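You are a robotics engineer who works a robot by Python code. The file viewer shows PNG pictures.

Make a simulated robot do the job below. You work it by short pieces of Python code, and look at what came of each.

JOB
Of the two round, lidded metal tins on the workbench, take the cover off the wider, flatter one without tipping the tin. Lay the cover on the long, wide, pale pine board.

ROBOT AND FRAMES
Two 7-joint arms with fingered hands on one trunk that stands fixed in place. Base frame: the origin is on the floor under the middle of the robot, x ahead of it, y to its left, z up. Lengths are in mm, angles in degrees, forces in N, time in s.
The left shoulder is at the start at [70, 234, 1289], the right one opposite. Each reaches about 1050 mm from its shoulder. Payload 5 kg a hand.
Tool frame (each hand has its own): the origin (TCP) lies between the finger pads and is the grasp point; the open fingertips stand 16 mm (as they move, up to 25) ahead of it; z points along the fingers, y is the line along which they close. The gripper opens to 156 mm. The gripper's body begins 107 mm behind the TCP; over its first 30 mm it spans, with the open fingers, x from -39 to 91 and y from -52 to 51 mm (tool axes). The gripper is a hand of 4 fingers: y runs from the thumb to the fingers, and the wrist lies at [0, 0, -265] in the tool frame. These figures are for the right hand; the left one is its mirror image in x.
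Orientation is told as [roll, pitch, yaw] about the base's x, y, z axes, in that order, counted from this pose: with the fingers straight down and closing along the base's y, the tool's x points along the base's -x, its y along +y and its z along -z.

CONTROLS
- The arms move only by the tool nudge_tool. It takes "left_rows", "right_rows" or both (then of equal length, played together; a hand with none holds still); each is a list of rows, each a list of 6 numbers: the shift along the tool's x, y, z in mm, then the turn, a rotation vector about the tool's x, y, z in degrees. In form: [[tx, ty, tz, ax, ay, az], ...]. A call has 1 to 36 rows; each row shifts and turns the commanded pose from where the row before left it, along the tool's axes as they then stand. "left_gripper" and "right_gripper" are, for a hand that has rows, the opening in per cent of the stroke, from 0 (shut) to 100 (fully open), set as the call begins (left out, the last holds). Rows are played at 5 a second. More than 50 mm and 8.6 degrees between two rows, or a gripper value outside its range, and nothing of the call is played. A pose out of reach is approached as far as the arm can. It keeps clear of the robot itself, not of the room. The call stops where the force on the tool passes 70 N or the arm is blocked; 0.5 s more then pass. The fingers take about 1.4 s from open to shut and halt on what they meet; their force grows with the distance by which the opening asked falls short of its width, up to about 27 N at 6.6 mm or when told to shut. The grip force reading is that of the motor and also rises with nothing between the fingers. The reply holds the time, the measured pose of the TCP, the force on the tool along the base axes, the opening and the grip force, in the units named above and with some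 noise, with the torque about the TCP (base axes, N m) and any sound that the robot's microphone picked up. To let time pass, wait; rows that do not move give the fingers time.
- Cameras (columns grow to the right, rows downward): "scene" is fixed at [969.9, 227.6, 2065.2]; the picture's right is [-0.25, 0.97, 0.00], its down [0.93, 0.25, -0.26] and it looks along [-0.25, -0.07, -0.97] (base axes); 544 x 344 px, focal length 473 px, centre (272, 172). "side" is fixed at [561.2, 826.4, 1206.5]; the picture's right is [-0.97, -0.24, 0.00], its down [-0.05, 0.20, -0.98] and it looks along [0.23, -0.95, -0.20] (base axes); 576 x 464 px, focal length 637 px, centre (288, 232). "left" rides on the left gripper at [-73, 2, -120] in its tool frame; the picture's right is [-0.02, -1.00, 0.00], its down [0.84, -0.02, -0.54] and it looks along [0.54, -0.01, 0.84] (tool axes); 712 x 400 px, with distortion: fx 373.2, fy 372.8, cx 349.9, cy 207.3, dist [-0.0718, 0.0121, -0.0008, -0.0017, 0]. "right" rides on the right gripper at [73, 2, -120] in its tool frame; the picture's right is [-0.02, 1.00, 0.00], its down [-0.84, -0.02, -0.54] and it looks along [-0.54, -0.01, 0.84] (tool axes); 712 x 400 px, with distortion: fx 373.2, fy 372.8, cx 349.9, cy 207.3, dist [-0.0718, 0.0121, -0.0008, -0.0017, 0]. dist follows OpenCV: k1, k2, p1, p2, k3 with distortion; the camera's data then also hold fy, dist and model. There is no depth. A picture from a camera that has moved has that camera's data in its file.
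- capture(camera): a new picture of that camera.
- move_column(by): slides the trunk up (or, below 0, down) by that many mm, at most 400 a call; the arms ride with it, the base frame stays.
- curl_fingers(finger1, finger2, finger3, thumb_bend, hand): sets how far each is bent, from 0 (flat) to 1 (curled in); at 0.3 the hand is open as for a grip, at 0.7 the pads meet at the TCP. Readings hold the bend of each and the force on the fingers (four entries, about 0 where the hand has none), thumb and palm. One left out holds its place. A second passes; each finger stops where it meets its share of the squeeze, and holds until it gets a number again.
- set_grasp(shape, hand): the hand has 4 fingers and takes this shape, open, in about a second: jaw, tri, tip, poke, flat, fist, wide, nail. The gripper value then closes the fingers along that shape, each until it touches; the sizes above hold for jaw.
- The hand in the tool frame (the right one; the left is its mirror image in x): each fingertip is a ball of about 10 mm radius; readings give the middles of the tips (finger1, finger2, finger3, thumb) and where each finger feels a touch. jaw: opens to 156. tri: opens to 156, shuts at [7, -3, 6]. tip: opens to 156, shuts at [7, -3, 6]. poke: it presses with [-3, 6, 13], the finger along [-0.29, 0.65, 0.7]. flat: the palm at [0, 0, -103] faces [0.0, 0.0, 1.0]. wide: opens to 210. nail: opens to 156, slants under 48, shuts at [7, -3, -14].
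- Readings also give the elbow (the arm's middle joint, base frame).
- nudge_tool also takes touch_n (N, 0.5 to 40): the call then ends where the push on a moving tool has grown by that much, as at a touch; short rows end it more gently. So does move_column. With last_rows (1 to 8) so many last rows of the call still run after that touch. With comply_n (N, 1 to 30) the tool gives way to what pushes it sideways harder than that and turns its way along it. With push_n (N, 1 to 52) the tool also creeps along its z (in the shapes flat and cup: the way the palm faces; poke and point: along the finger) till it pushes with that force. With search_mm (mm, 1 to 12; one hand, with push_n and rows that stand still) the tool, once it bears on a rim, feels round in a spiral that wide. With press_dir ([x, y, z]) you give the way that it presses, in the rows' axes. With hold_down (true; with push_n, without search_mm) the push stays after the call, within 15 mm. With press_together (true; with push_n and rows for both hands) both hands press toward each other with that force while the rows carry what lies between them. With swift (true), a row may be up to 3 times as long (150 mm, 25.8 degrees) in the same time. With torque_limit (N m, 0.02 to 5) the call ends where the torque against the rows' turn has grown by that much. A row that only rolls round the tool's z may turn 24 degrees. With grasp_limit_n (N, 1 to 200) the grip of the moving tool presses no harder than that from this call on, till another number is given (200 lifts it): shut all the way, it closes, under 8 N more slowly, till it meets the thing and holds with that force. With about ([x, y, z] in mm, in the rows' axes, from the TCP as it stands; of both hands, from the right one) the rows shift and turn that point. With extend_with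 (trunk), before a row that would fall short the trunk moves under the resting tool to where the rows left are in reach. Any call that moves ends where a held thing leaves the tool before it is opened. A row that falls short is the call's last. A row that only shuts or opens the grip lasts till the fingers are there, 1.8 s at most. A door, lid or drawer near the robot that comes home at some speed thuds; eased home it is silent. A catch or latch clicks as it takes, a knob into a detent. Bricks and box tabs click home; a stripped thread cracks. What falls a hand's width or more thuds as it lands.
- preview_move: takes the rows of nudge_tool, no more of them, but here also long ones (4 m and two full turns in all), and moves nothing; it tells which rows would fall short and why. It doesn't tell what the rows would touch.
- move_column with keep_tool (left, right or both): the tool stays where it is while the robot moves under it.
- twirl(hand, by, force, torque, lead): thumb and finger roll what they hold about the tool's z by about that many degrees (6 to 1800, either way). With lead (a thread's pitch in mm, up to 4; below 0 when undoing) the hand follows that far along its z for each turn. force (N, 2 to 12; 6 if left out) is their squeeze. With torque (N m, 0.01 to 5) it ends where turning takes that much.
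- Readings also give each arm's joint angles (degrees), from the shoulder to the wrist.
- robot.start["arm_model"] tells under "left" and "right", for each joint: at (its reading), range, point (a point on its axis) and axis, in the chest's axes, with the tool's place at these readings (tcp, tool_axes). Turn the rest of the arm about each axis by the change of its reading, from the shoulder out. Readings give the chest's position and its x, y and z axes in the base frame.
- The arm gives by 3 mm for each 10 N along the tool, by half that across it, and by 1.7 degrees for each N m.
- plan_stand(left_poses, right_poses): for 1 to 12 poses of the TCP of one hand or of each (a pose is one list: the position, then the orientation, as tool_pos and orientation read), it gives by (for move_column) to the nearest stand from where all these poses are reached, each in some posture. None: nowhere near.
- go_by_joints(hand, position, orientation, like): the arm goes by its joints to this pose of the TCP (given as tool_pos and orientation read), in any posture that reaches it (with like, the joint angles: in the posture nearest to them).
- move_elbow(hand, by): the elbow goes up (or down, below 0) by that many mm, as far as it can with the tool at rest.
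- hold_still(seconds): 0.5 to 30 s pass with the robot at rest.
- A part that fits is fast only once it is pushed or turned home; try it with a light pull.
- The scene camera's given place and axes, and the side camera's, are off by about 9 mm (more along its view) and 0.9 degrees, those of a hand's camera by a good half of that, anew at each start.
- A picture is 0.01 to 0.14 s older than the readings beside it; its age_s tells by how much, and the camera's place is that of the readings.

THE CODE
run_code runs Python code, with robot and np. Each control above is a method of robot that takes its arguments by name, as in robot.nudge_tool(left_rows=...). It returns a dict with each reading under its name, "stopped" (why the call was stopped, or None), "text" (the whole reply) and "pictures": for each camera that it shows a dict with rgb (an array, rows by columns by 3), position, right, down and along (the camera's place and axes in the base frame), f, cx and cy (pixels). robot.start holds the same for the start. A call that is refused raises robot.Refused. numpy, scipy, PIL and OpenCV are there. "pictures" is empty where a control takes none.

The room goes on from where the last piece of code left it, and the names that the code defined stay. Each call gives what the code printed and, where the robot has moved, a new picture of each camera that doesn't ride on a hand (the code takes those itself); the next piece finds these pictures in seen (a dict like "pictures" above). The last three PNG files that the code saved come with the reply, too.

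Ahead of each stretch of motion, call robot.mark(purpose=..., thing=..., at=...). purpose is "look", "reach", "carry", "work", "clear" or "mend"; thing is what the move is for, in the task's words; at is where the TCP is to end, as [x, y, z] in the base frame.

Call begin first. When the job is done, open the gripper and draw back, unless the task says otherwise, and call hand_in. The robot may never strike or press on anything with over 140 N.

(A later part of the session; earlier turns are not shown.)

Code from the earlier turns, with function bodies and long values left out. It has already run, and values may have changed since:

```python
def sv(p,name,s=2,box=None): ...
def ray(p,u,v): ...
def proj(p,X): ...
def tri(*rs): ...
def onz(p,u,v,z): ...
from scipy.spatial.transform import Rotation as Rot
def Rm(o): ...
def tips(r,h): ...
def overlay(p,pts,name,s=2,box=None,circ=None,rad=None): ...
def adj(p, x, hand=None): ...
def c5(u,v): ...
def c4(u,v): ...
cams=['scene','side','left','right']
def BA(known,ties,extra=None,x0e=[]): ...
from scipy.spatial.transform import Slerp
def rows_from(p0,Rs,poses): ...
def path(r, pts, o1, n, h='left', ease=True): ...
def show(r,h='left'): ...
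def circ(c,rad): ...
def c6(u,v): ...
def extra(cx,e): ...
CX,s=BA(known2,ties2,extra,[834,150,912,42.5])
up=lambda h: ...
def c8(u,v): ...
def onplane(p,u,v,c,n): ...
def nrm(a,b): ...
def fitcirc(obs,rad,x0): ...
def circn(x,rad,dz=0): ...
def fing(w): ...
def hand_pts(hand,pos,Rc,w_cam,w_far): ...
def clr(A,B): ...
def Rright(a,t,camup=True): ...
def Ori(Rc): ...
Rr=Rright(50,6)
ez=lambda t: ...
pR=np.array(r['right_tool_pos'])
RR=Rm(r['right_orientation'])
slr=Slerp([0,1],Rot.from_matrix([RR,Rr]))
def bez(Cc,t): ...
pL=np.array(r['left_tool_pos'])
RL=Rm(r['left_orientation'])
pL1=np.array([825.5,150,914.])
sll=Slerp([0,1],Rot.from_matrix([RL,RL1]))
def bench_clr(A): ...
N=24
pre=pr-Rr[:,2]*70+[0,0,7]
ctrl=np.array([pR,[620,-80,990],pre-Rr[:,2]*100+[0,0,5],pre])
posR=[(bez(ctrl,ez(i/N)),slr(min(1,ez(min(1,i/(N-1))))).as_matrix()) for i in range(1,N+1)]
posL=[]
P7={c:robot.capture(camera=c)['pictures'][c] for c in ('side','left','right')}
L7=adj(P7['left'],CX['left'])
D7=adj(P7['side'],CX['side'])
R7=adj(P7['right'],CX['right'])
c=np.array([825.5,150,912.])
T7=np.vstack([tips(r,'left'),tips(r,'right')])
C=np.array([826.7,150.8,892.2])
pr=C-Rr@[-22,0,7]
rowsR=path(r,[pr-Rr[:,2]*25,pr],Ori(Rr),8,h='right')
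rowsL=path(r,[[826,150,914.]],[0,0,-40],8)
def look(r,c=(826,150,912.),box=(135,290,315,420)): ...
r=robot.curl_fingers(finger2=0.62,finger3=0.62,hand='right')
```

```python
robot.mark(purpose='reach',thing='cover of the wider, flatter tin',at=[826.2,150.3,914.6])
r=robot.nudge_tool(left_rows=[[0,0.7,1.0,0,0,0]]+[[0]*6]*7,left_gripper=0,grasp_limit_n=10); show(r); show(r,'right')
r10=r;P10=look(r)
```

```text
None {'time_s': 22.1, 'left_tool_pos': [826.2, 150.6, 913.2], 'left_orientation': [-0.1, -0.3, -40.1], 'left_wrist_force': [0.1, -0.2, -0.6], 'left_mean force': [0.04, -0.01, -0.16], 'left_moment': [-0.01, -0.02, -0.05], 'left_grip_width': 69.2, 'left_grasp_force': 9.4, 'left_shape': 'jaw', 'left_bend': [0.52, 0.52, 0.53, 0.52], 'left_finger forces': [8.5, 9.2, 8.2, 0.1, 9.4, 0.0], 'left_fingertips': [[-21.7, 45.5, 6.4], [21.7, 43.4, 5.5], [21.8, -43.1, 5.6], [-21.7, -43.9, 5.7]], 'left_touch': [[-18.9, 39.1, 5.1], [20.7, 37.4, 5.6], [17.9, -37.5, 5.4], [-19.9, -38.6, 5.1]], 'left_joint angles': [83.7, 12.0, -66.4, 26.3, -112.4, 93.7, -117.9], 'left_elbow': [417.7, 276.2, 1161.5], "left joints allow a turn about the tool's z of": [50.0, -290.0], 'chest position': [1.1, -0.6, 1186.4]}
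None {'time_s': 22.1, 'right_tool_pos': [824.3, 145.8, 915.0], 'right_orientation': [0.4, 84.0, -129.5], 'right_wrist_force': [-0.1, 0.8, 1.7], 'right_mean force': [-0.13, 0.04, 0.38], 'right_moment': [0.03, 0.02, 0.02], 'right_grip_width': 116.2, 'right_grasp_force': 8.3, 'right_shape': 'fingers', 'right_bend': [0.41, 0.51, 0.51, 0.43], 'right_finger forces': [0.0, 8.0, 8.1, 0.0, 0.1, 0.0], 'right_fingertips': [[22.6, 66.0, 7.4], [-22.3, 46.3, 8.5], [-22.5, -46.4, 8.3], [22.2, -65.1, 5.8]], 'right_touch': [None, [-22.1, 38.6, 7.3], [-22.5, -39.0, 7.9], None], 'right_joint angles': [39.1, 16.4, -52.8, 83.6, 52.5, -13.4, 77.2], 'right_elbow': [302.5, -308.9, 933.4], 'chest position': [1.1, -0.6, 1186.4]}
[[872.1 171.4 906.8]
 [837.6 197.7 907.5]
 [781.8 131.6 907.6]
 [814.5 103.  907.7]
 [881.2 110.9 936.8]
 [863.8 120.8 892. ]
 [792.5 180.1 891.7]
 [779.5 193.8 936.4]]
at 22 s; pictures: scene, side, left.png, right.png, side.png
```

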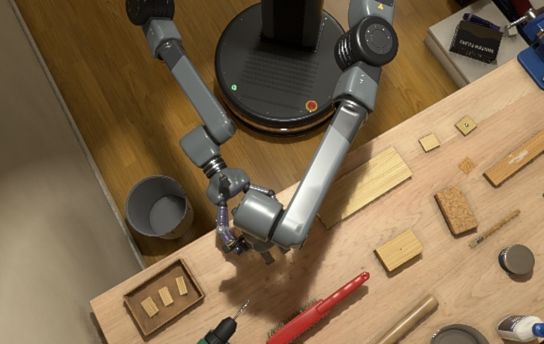

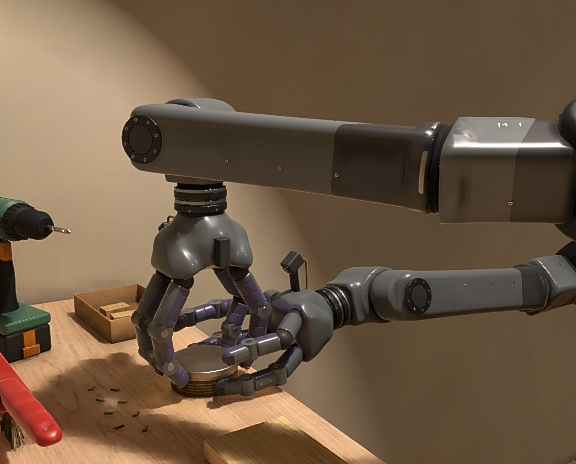

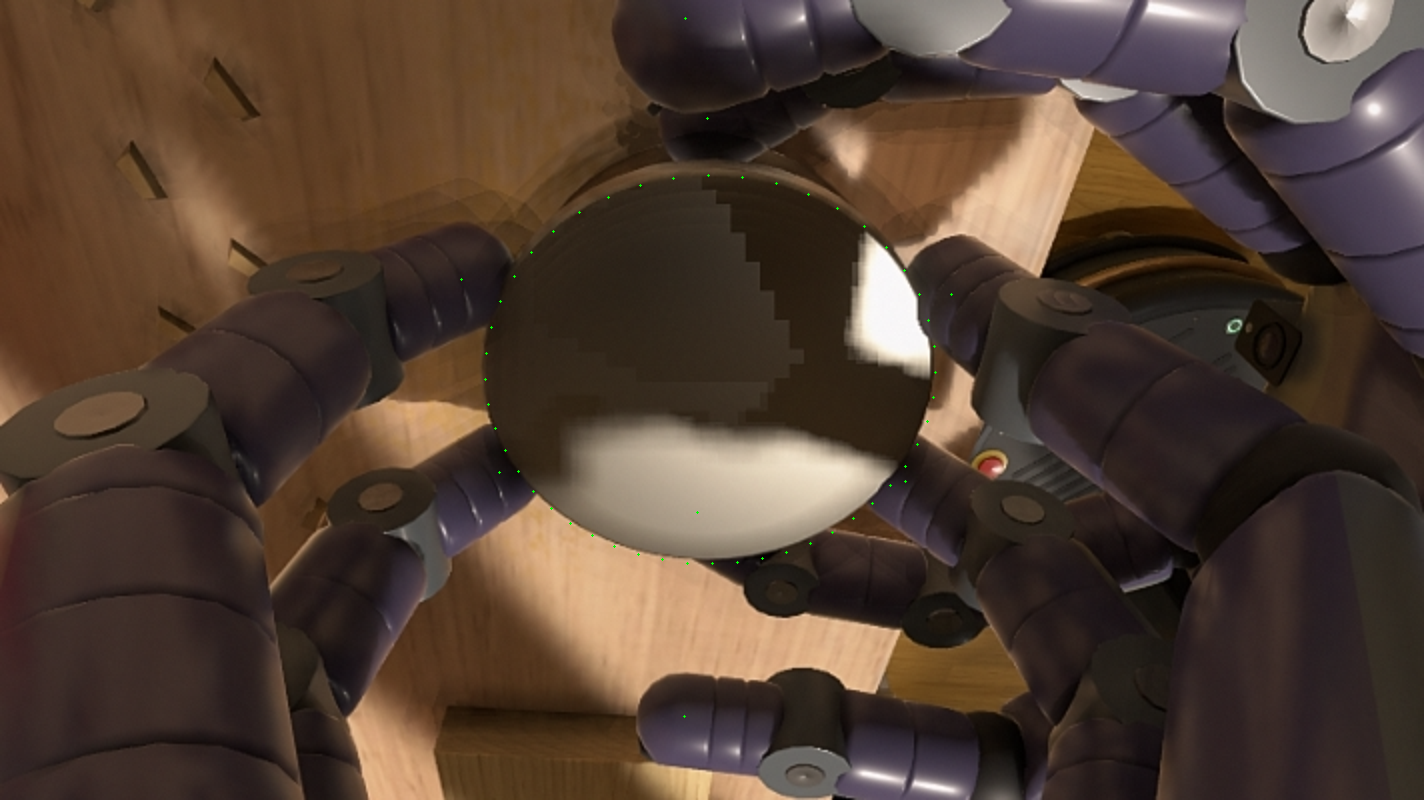

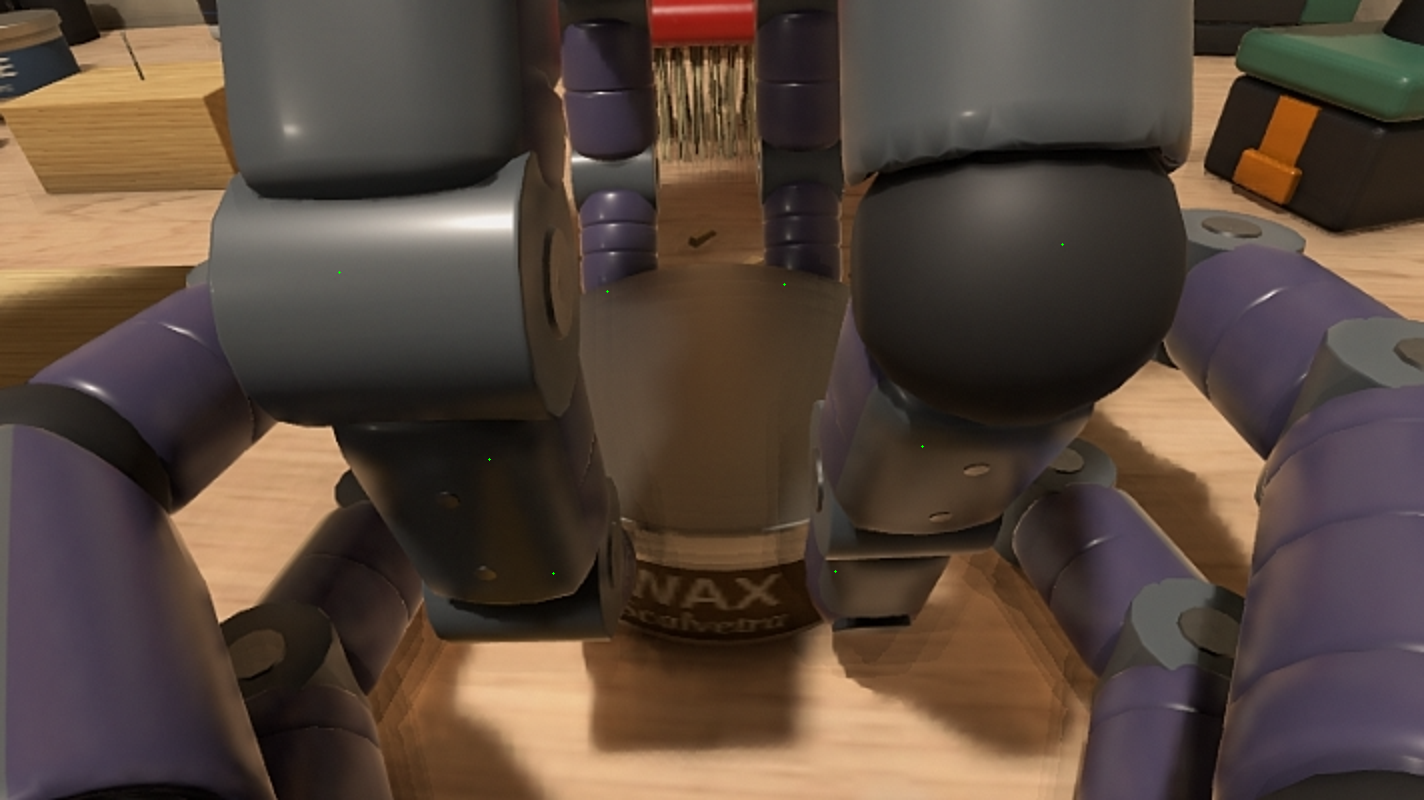

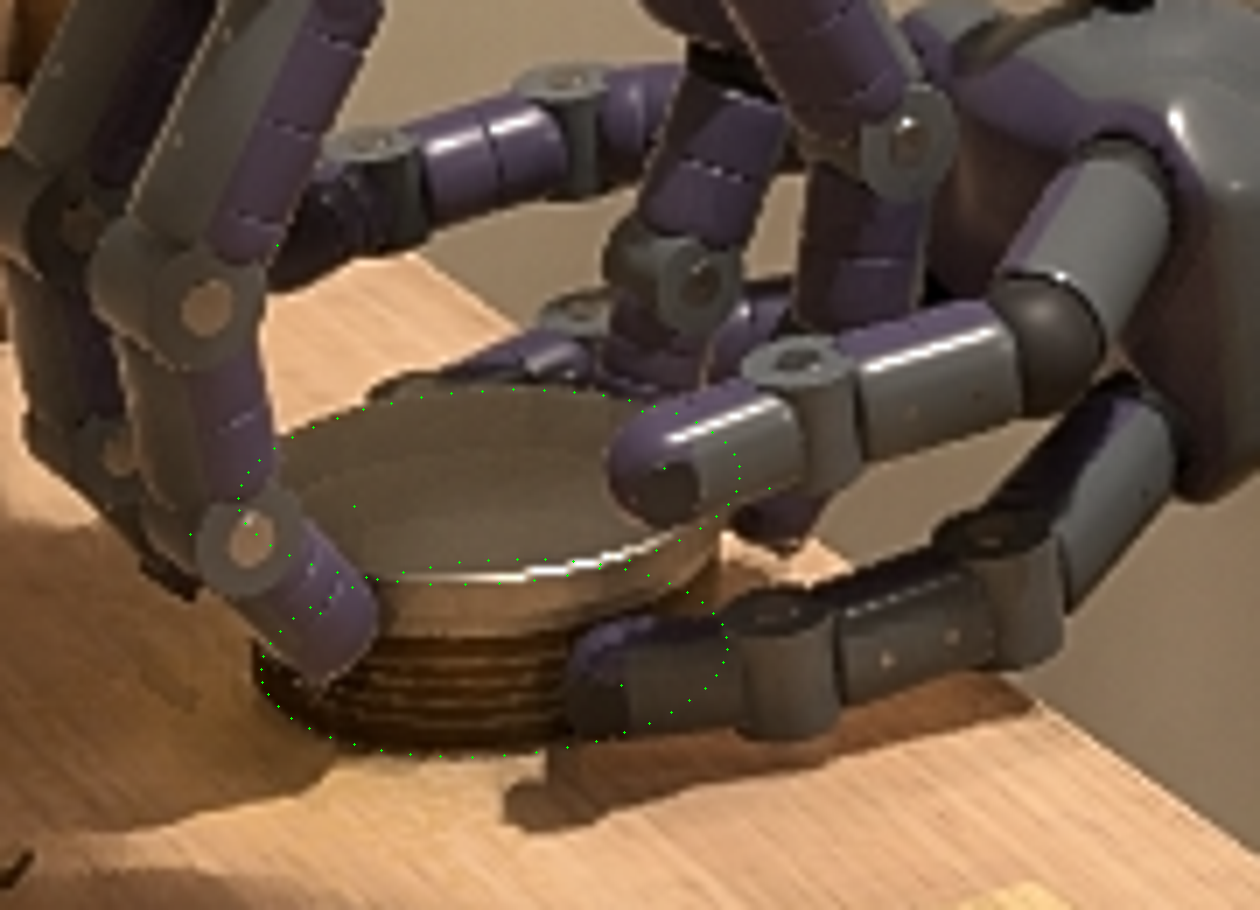

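```python
robot.mark(purpose='work',thing='cover of the wider, flatter tin: pull it off',at=[826,150.5,928])
Rc=Rm(r['left_orientation'])
r=robot.nudge_tool(left_rows=[up(1),up(1.5),up(2),up(2),up(2.5),up(3),up(3)],touch_n=12); show(r); show(r,'right'); print([l for l in r['text'].split('\n') if 'sound' in l or 'hear' in l])
r11=r;P11=look(r,c=np.array([826,150,912])+np.array(r['left_tool_pos'])-r10['left_tool_pos'])
```

```text
None {'time_s': 24.6, 'left_tool_pos': [824.6, 151.1, 928.1], 'left_orientation': [-0.1, -0.3, -40.1], 'left_wrist_force': [-0.1, -0.1, 0.0], 'left_moment': [-0.01, 0.01, 0.02], 'left_grip_width': 69.1, 'left_grasp_force': 9.4, 'left_shape': 'jaw', 'left_bend': [0.52, 0.52, 0.53, 0.52], 'left_finger forces': [9.7, 9.4, 9.1, 0.0, 9.5, 0.0], 'left_fingertips': [[-21.7, 45.5, 6.4], [21.7, 43.4, 5.5], [21.8, -43.1, 5.6], [-21.7, -43.9, 5.7]], 'left_touch': [[-18.6, 38.6, 5.4], [19.2, 37.3, 6.4], [17.8, -37.0, 5.4], [-20.2, -38.4, 5.1]], 'left_joint angles': [84.6, 12.5, -66.3, 27.0, -112.2, 94.9, -117.5], 'left_elbow': [418.7, 282.6, 1169.1], "left joints allow a turn about the tool's z of": [50.0, -290.0], 'chest position': [1.3, -0.7, 1186.4]}
None {'time_s': 24.6, 'right_tool_pos': [824.5, 145.9, 915.6], 'right_orientation': [0.4, 83.9, -129.6], 'right_wrist_force': [-0.7, 0.7, -2.2], 'right_moment': [0.02, 0.02, 0.01], 'right_grip_width': 116.2, 'right_grasp_force': 8.3, 'right_shape': 'fingers', 'right_bend': [0.41, 0.51, 0.51, 0.43], 'right_finger forces': [0.1, 8.2, 8.2, 0.1, 0.0, 0.0], 'right_fingertips': [[22.6, 66.0, 7.4], [-22.3, 46.3, 8.5], [-22.5, -46.4, 8.3], [22.2, -65.1, 5.8]], 'right_touch': [None, [-21.1, 39.2, 6.7], [-22.4, -38.2, 8.0], None], 'right_joint angles': [38.9, 16.3, -52.6, 83.6, 52.2, -13.5, 77.3], 'right_elbow': [301.0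, -305.3, 928.0], 'chest position': [1.3, -0.7, 1186.4]}
['heard: pop']
[[870.5 171.9 921.7]
 [836.  198.2 922.4]
 [780.2 132.1 922.5]
 [812.9 103.5 922.6]
 [881.3 111.  937.3]
 [863.9 120.8 892.6]
 [792.7 180.2 892.3]
 [779.8 194.  937. ]]
at 25 s; pictures: scene, side, left.png, right.png, side.png
```

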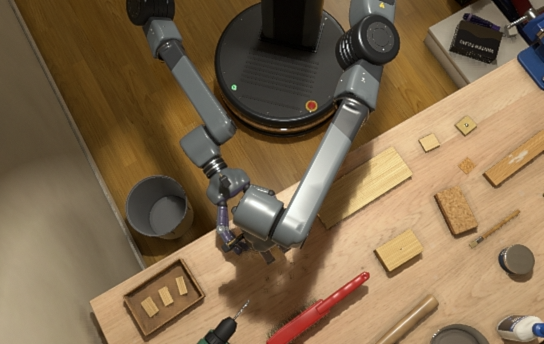

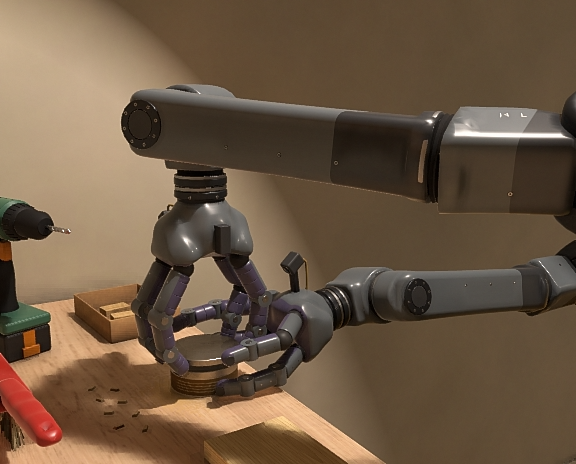

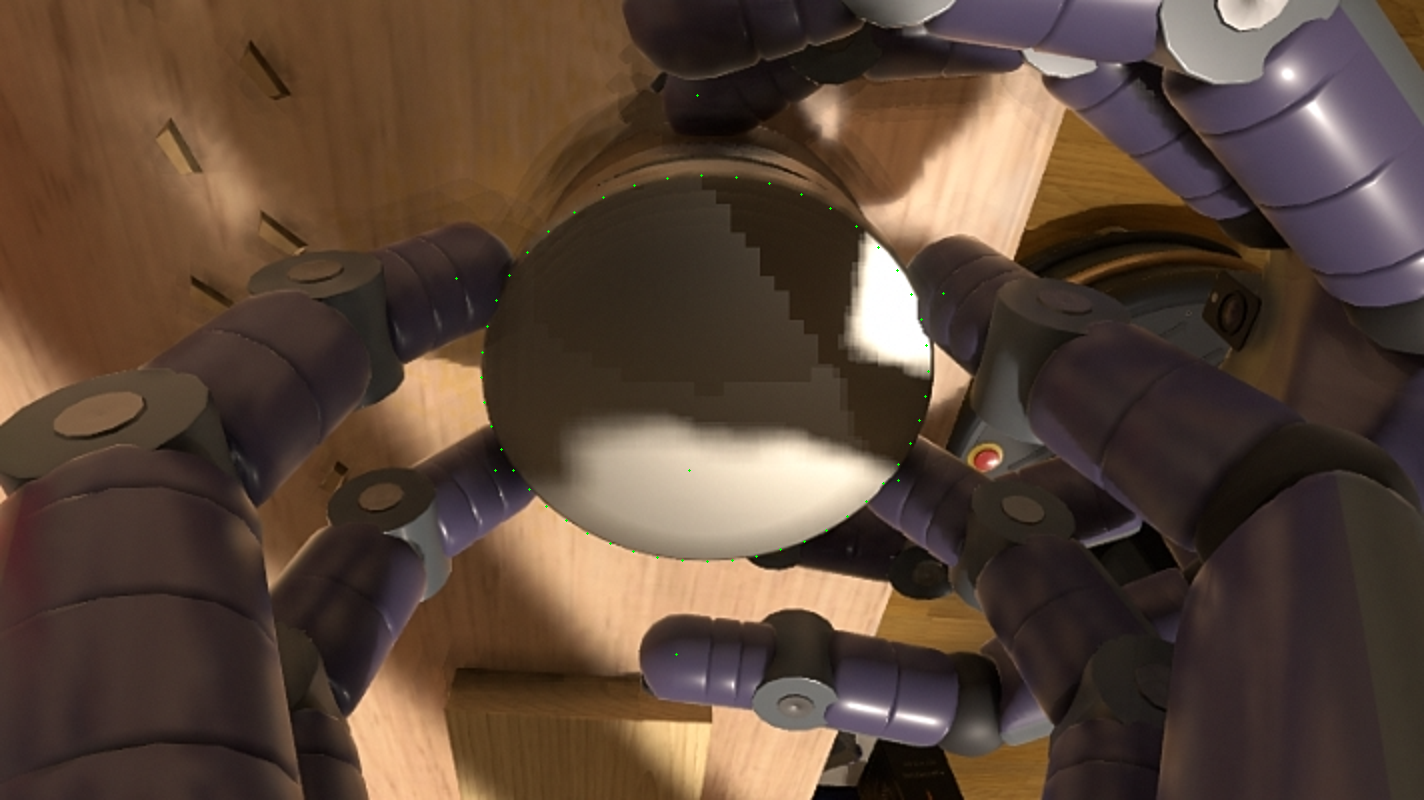

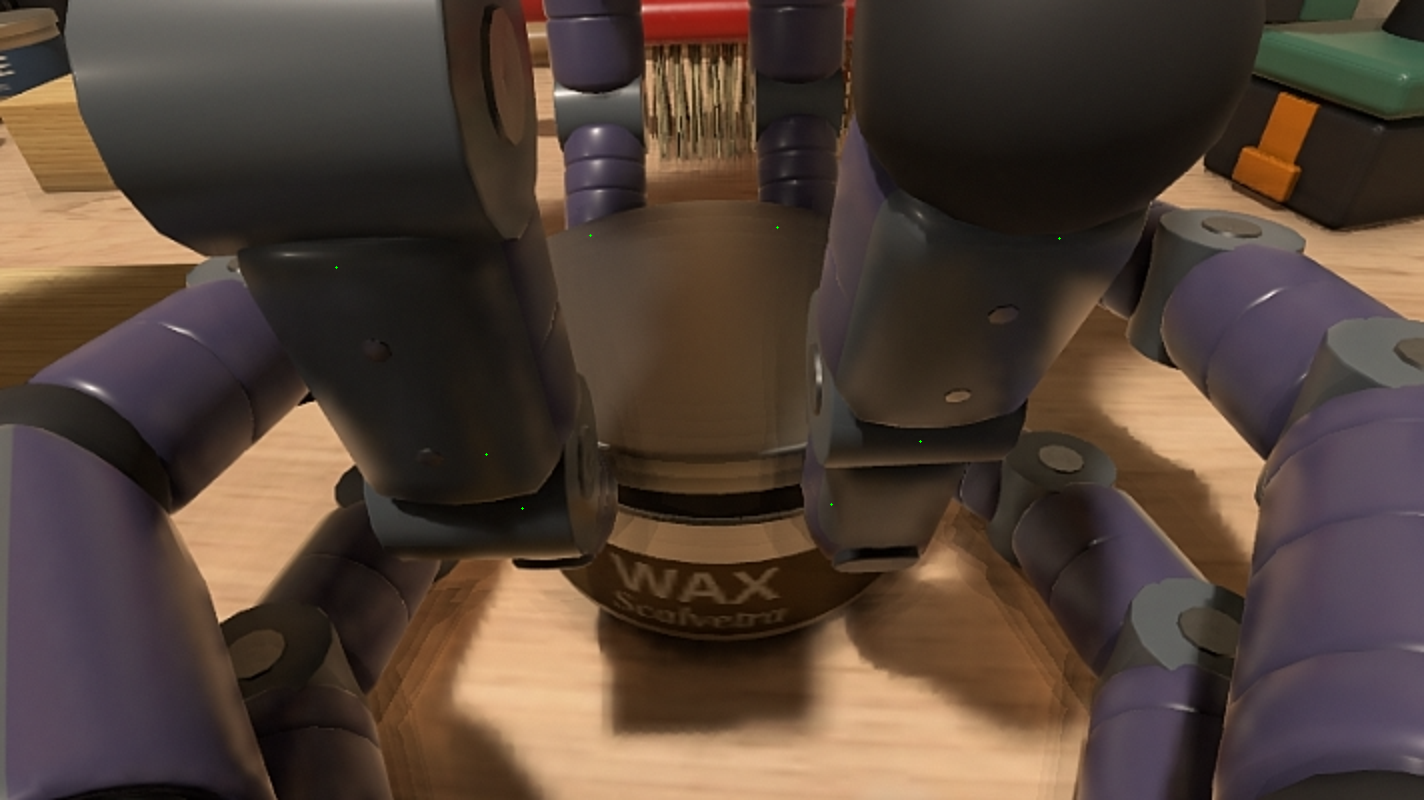

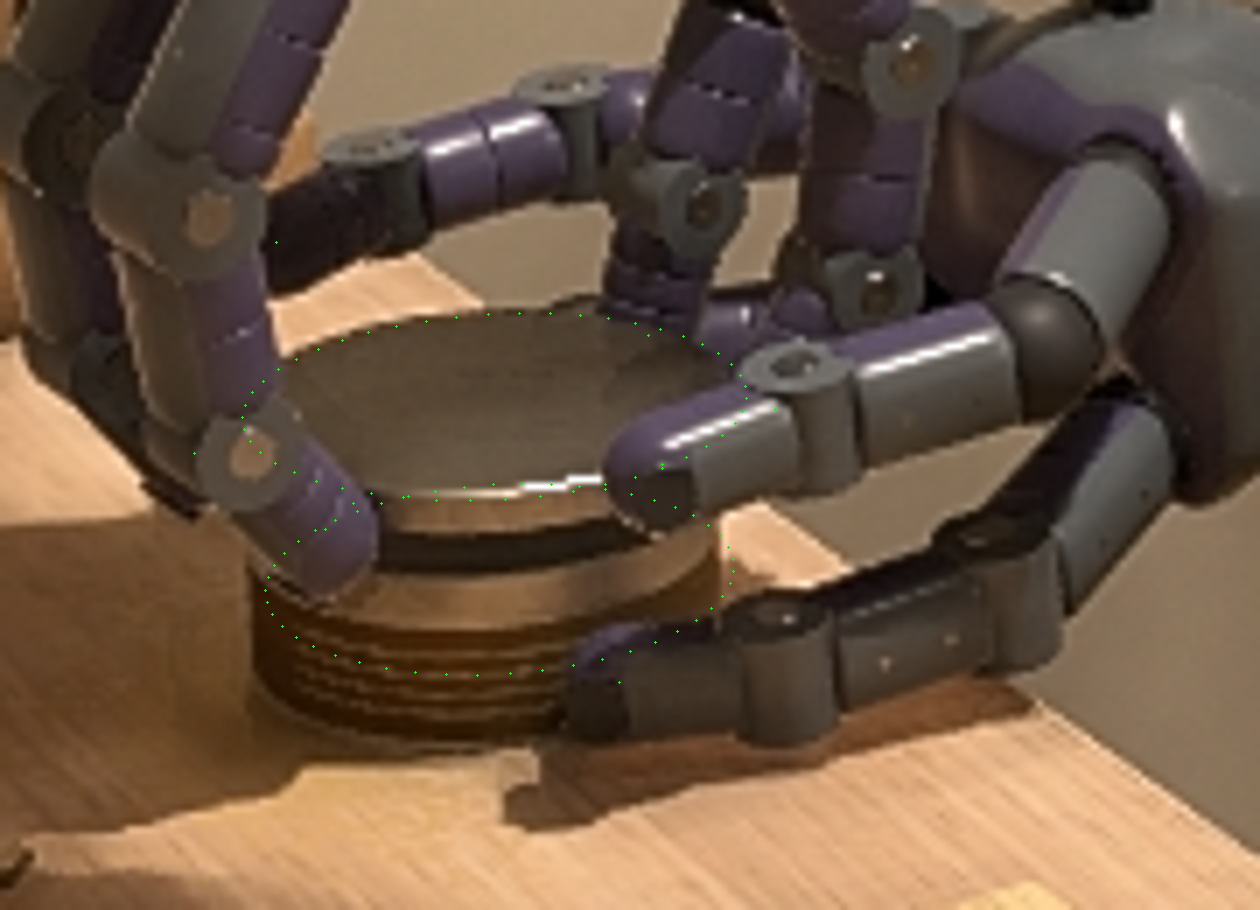

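```python
N=18
pL=np.array(r['left_tool_pos']);RL=Rm(r['left_orientation']);RL1=Rm([0,0,-42]);goal=np.array([645.5,361.5,926.])
sll=Slerp([0,1],Rot.from_matrix([RL,RL1]))
posL=[(pL+[0,0,h],RL) for h in (2,6,13,22,32)]
M=N-5;p1=posL[-1][0]
cl=[p1,p1+[0,0,42],goal+[45,-45,75],goal+[0,0,45],goal]
for i in range(1,M+1):
    t=i/M;t=min(1,0.55*t+0.45*(3*t*t-2*t**3));posL.append((bez(cl,t),sll(t).as_matrix()))
pR=np.array(r['right_tool_pos']);RR=Rm(r['right_orientation'])
back=pR-RR[:,2]*140+[0,0,12]
posR=[(pR+[0,0,-1],RR)]*3
for i in range(1,N-2):
    t=min(1,ez(min(1,i/8)));posR.append((pR+[0,0,-1]+(back-pR)*t,RR))
for (a,Ra_),(b,Rb) in zip(posL,posR):
    B=hand_pts('right',b,Rb,120,120);A=hand_pts('left',a,Ra_,70,70)
    lid=np.c_[circ(a+[0,0,-6],38),np.full(48,6)]
    print(a,b,round(clr(A,B)),round(clr(lid,B)))
rowsL=rows_from(pL,RL,posL);rowsR=rows_from(pR,RR,posR)
print(np.linalg.norm(np.array(rowsL)[:,:3],axis=1).max())
pv=robot.preview_move(left_rows=rowsL+[[0,0,20,0,0,0]],right_rows=rowsR+[[0]*6])['text'];print(pv)
ok=pv.startswith('every row') and min(clr(np.c_[circ(a+[0,0,-6],38),np.full(48,6)],hand_pts('right',b,Rb,120,120)) for (a,_),(b,Rb) in zip(posL,posR))>3
if ok:
    robot.mark(purpose='carry',thing='cover, to the long, wide, pale pine board',at=[645.5,361.5,910])
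    r=robot.nudge_tool(left_rows=rowsL,right_rows=rowsR,right_gripper=80); show(r); show(r,'right'); print([l for l in r['text'].split('\n') if 'hear' in l])
    r12=r;P12=look(r,c=np.array([826,150,912])+np.array(r['left_tool_pos'])-r10['left_tool_pos'],box=(150,320,450,464))
```

```text
[824.6 151.1 930.1] [824.5 145.9 914.6] 10 16
[824.6 151.1 934.1] [824.5 145.9 914.6] 10 14
[824.6 151.1 941.1] [824.5 145.9 914.6] 13 13
[824.6 151.1 950.1] [818.5 138.7 916.4] 20 14
[824.6 151.1 960.1] [808.  126.2 919.6] 25 19
[822.7 153.4 967.8] [794.6 110.3 923.6] 25 27
[815.5 162.2 975.9] [779.8  92.6 928. ] 24 37
[801.8 179.  982.9] [764.9  74.9 932.5] 36 51
[781.9 203.1 987.8] [751.5  58.9 936.5] 60 71
[757.5 232.5 989.7] [741.1  46.5 939.7] 77 98
[731.2 263.7 988.4] [735.   39.3 941.5] 102 126
[706.  293.3 983.9] [735.   39.3 941.5] 126 150
[684.2 318.5 976.5] [735.   39.3 941.5] 151 174
[667.4 337.6 967. ] [735.   39.3 941.5] 171 193
[655.9 350.4 956.3] [735.   39.3 941.5] 185 208
[649.2 357.7 945.2] [735.   39.3 941.5] 192 216
[646.2 360.8 934.7] [735.   39.3 941.5] 195 221
[645.5 361.5 926. ] [735.   39.3 941.5] 195 223
40.791829866695274
every row is in reach
left fingertips at the last pose, as now bent (base frame): [[693.0, 380.0, 901.0], [660.0, 409.0, 901.0], [602.0, 344.0, 900.0], [634.0, 314.0, 900.0]]
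right fingertips at the last pose, as now bent (base frame): [[790.0, 4.0, 963.0], [772.0, 14.0, 919.0], [702.0, 73.0, 919.0], [688.0, 88.0, 963.0]]
None {'time_s': 28.7, 'left_tool_pos': [646.1, 360.5, 925.1], 'left_orientation': [0.1, 0.1, -42.0], 'left_wrist_force': [0.1, -0.8, 0.2], 'left_moment': [0.02, -0.02, 0.01], 'left_grip_width': 68.3, 'left_grasp_force': 10.0, 'left_shape': 'jaw', 'left_bend': [0.52, 0.52, 0.53, 0.52], 'left_finger forces': [9.5, 9.0, 8.8, 0.0, 9.9, 0.1], 'left_fingertips': [[-21.7, 45.5, 6.4], [21.8, 44.8, 7.2], [21.5, -42.4, 6.0], [-21.7, -43.9, 5.7]], 'left_touch': [[-18.3, 39.1, 4.5], [19.7, 38.1, 6.3], [17.8, -37.4, 5.2], [-19.8, -36.3, 4.3]], 'left_joint angles': [70.4, 61.1, -63.0, 82.4, -100.7, 98.3, -113.6], 'left_elbow': [260.3, 525.4, 1138.0], "left joints allow a turn about the tool's z of": [50.0, -290.0], 'chest position': [1.0, -0.5, 1186.7]}
None {'time_s': 28.7, 'right_tool_pos': [732.5, 39.9, 942.3], 'right_orientation': [0.5, 83.9, -129.4], 'right_wrist_force': [-0.1, -0.3, -0.7], 'right_moment': [0.03, -0.01, -0.03], 'right_grip_width': 127.4, 'right_grasp_force': 0.1, 'right_shape': 'jaw', 'right_bend': [0.38, 0.38, 0.38, 0.37], 'right_finger forces': [0.0, 0.0, 0.0, 0.1, 0.0, 0.0], 'right_fingertips': [[22.5, 72.0, 7.2], [-21.8, 71.6, 7.0], [-21.3, -71.8, 7.0], [21.4, -72.1, 5.9]], 'right_joint angles': [24.4, 35.0, -44.3, 109.7, 48.8, -16.9, 83.6], 'right_elbow': [215.2, -417.8, 922.0], "right joints allow a turn about the tool's z of": [130.0, -360.0], 'chest position': [1.0, -0.5, 1186.7]}
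[]
[[692.7 379.8 918.7]
 [659.9 408.4 918. ]
 [601.8 343.4 919.1]
 [632.9 313.4 919.3]
 [793.8   1.1 964. ]
 [790.4  -2.5 919.9]
 [680.4  89.5 920.3]
 [682.4  92.4 962.9]]
Traceback (most recent call last):
  File "code22", line 26, in <module>
    r12=r;P12=look(r,c=np.array([826,150,912])+np.array(r['left_tool_pos'])-r10['left_tool_pos'],box=(150,320,450,464))
              ~~~~^^^^^^^^^^^^^^^^^^^^^^^^^^^^^^^^^^^^^^^^^^^^^^^^^^^^^^^^^^^^^^^^^^^^^^^^^^^^^^^^^^^^^^^^^^^^^^^^^^^^^
  File "code18", line 12, in look
    overlay(Q['left'],np.vstack([circ(c,42.7),T]),'left.png',2)
    ~~~~~~~^^^^^^^^^^^^^^^^^^^^^^^^^^^^^^^^^^^^^^^^^^^^^^^^^^^^
  File "code5", line 17, in overlay
    cv2.circle(im,c,1,(0,255,0),-1)
    ~~~~~~~~~~^^^^^^^^^^^^^^^^^^^^^
cv2.error: OpenCV(4.12.0) :-1: error: (-5:Bad argument) in function 'circle'
> Overload resolution failed:
>  - Can't parse 'center'. Sequence item with index 0 has a wrong type
>  - Can't parse 'center'. Sequence item with index 0 has a wrong type
at 29 s; pictures: scene, side
```

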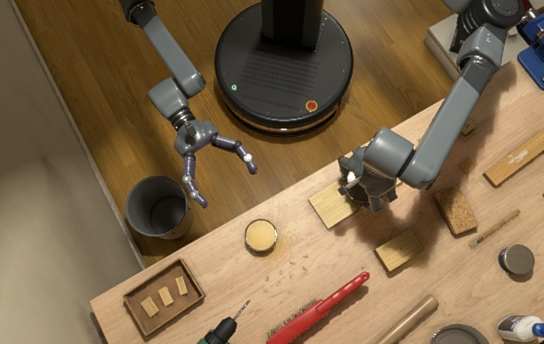

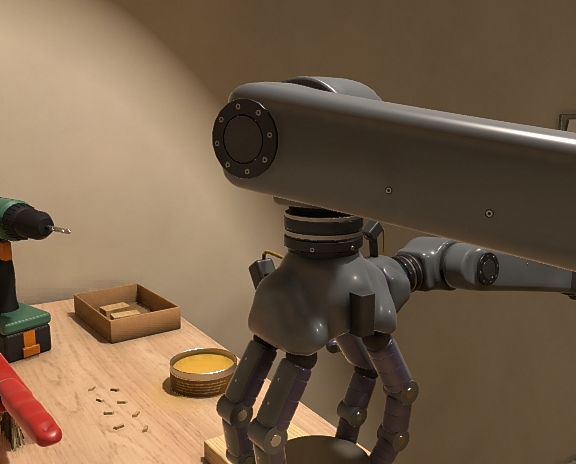

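```python
r12=r
L12=adj(robot.capture(camera='left')['pictures']['left'],CX['left'])
lc=np.array([826,150,912])+np.array(r['left_tool_pos'])-r10['left_tool_pos'];print(lc)
bc=np.array([[708.4,240.6],[768.3,306.5],[581,482],[521.5,418]])
edge=np.vstack([np.c_[np.linspace(bc[i],bc[(i+1)%4],25),np.full(25,897.)] for i in (1,2,3)])
edge=edge[((edge-L12['position'])@L12['along'])>60]
overlay(L12,np.vstack([circ(lc,42.7),edge]),'left.png',2)
```

```text
[645.9 359.9 923.9]
at 29 s; pictures: left.png
```

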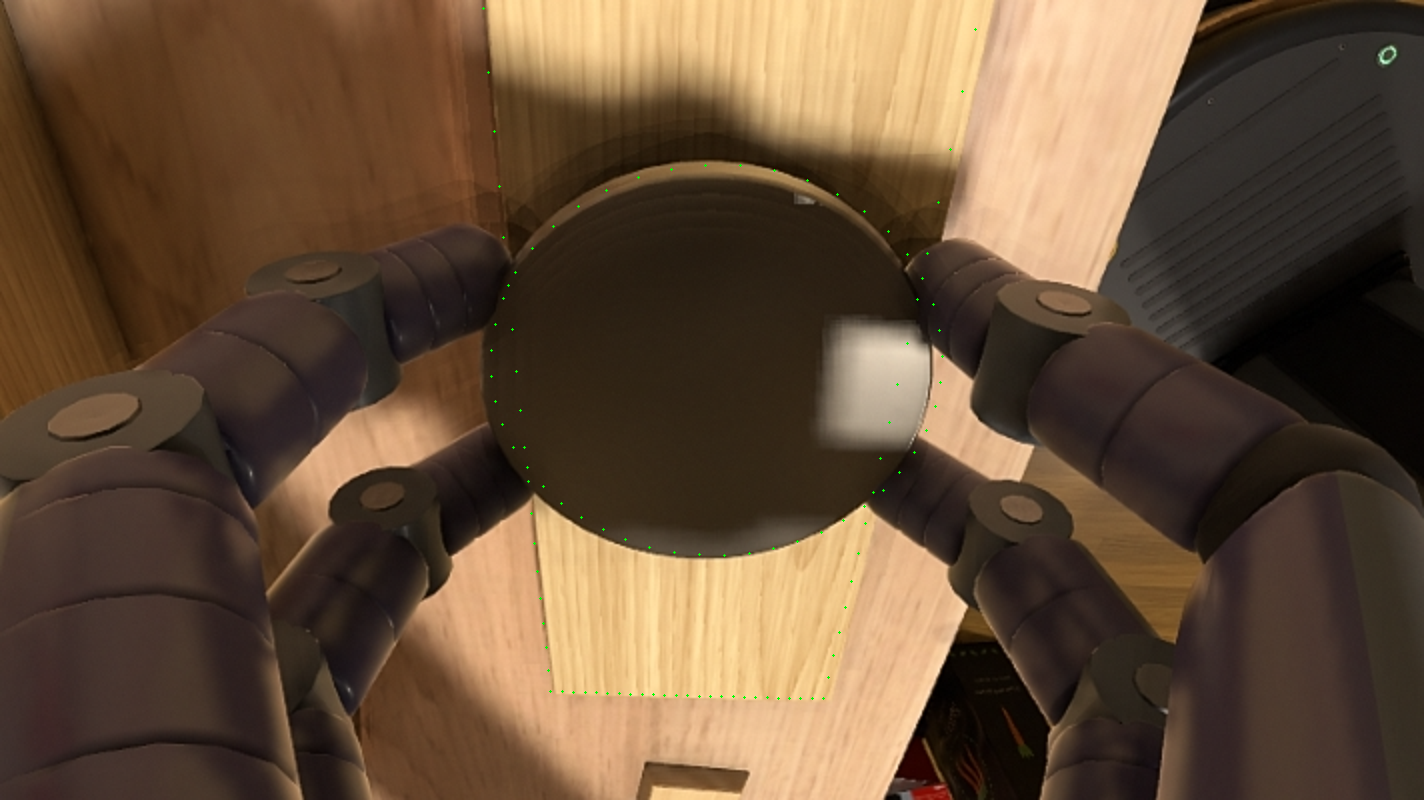

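```python
rows=[[0,-0.8,4,0,0,0],[0,-0.7,4,0,0,0],[0,0,3,0,0,0]]+[[0,0,1.5,0,0,0]]*7
r=robot.nudge_tool(left_rows=rows,touch_n=2.5); show(r)
r13=r
L13=adj(robot.capture(camera='left')['pictures']['left'],CX['left'])
lc=np.array([826,150,912])+np.array(r['left_tool_pos'])-r10['left_tool_pos'];print(lc)
overlay(L13,np.vstack([circ(lc,42.7),edge]),'left.png',2)
```

```text
stopped in row 5 (left hand): the force on the tool changed by as much as was asked; the commanded pose now lies on the row's line, as far along as the tool got {'time_s': 30.2, 'left_tool_pos': [645.0, 360.4, 915.3], 'left_orientation': [0.0, 0.1, -42.0], 'left_wrist_force': [-0.2, 0.3, 0.6], 'left_moment': [0.02, 0.05, 0.01], 'left_grip_width': 68.4, 'left_grasp_force': 10.4, 'left_shape': 'jaw', 'left_bend': [0.52, 0.52, 0.53, 0.52], 'left_finger forces': [9.9, 9.3, 10.2, 0.0, 10.0, 0.0], 'left_fingertips': [[-21.7, 45.5, 6.4], [22.0, 43.8, 6.4], [21.5, -42.4, 6.0], [-21.7, -43.9, 5.7]], 'left_touch': [[-18.8, 38.9, 3.5], [20.2, 38.0, 6.0], [18.5, -37.4, 6.4], [-19.9, -37.4, 5.2]], 'left_joint angles': [69.6, 61.0, -63.3, 82.5, -100.9, 97.4, -113.5], 'left_elbow': [261.2, 527.2, 1133.4], "left joints allow a turn about the tool's z of": [50.0, -280.0], 'chest position': [0.8, -0.6, 1186.7]}
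[644.8 359.8 914.1]
at 30 s; pictures: scene, side, left.png
```

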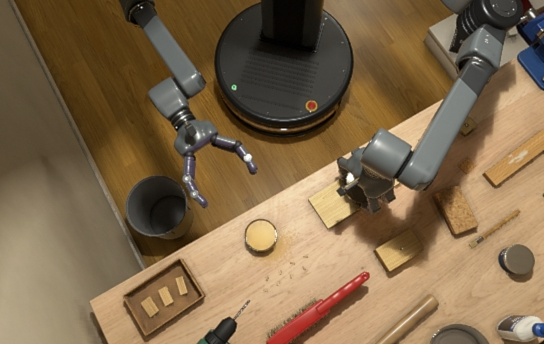

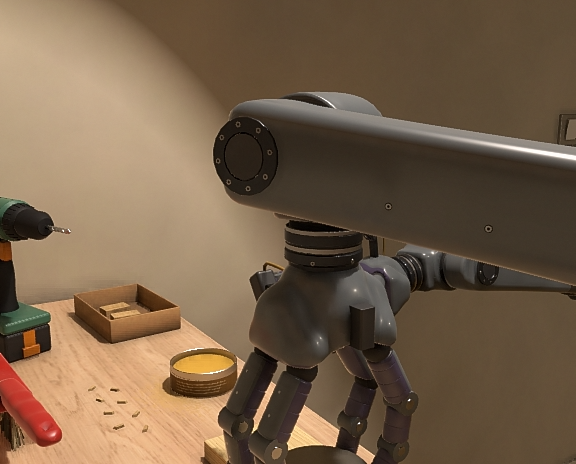

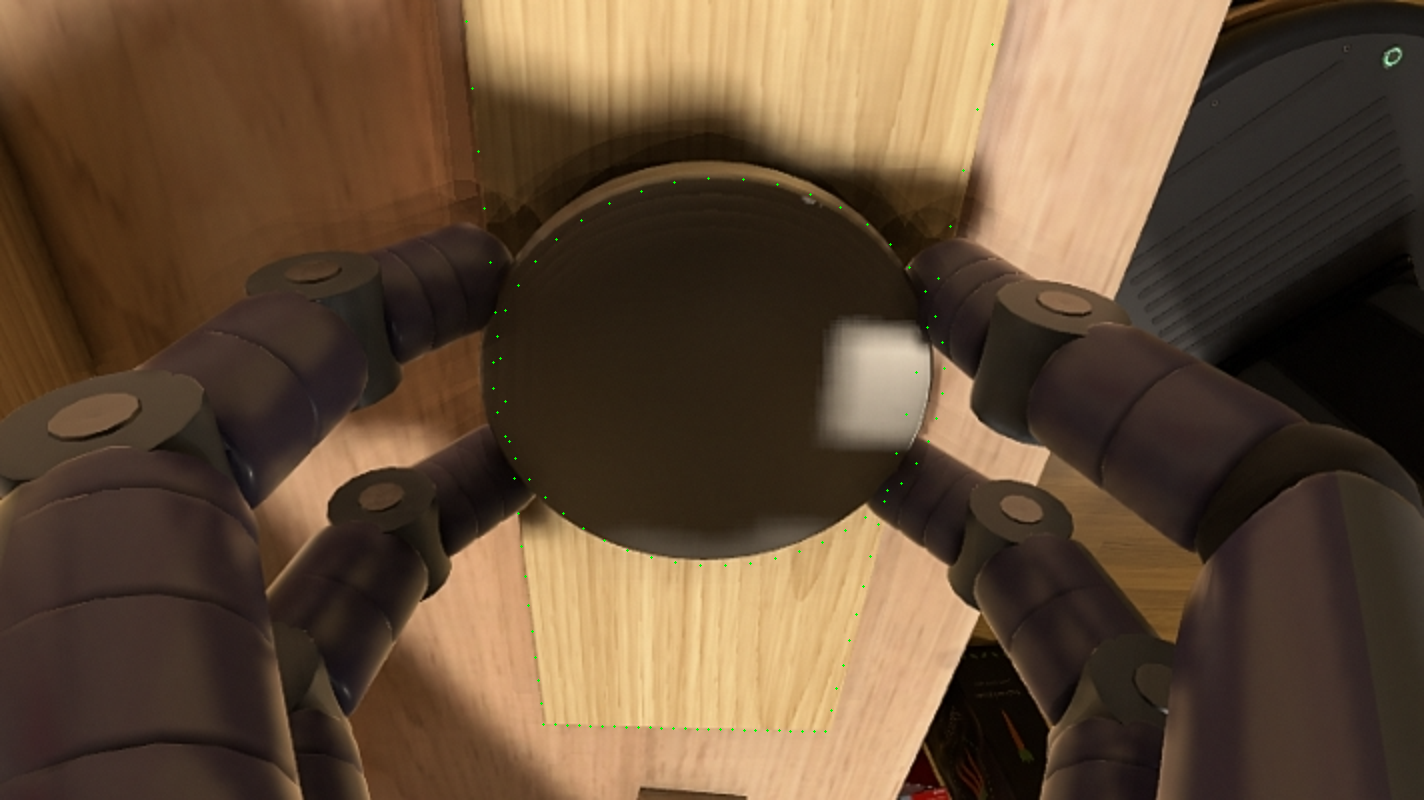

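```python
p=np.array(r['left_tool_pos']);endp=np.array([605,340,1020.])
rows=[[0,0,0.7,0,0,0]]+[[0]*6]*3+path(r,[p+[0,0,70],endp],None,7)
pv=robot.preview_move(left_rows=rows)['text'];print(pv)
if pv.startswith('every row'):
    robot.mark(purpose='clear',thing='cover on the pine board',at=[float(v) for v in endp])
    r=robot.nudge_tool(left_rows=rows,left_gripper=60); show(r); print([l for l in r['text'].split('\n') if 'hear' in l])
    F={k:adj(robot.capture(camera=k)['pictures'][k],CX[k]) for k in cams}
    sv(F['left'],'left.png',2); sv(F['side'],'side.png',4,(130,300,450,464)); sv(F['scene'],'scene.png',3)
```

```text
every row is in reach
left fingertips at the last pose, as now bent (base frame): [[652.0, 358.0, 1014.0], [618.0, 387.0, 1014.0], [561.0, 323.0, 1013.0], [592.0, 292.0, 1013.0]]
None {'time_s': 33.7, 'left_tool_pos': [605.3, 338.1, 1020.0], 'left_orientation': [0.4, -0.2, -42.0], 'left_wrist_force': [-0.5, 0.5, 0.4], 'left_moment': [0.0, 0.05, -0.04], 'left_grip_width': 93.9, 'left_grasp_force': 0.0, 'left_shape': 'jaw', 'left_bend': [0.46, 0.46, 0.46, 0.46], 'left_finger forces': [0.0, 0.0, 0.1, 0.1, 0.1, 0.1], 'left_fingertips': [[-22.4, 56.8, 5.7], [22.0, 56.0, 7.2], [21.8, -57.1, 6.1], [-22.1, -56.4, 5.6]], 'left_joint angles': [75.6, 63.6, -59.1, 90.6, -96.8, 107.6, -107.8], 'left_elbow': [250.3, 535.8, 1159.2], "left joints allow a turn about the tool's z of": [60.0, -280.0], 'chest position': [0.9, -0.7, 1186.7]}
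[]
at 34 s; pictures: scene, side, left.png, side.png, scene.png
```

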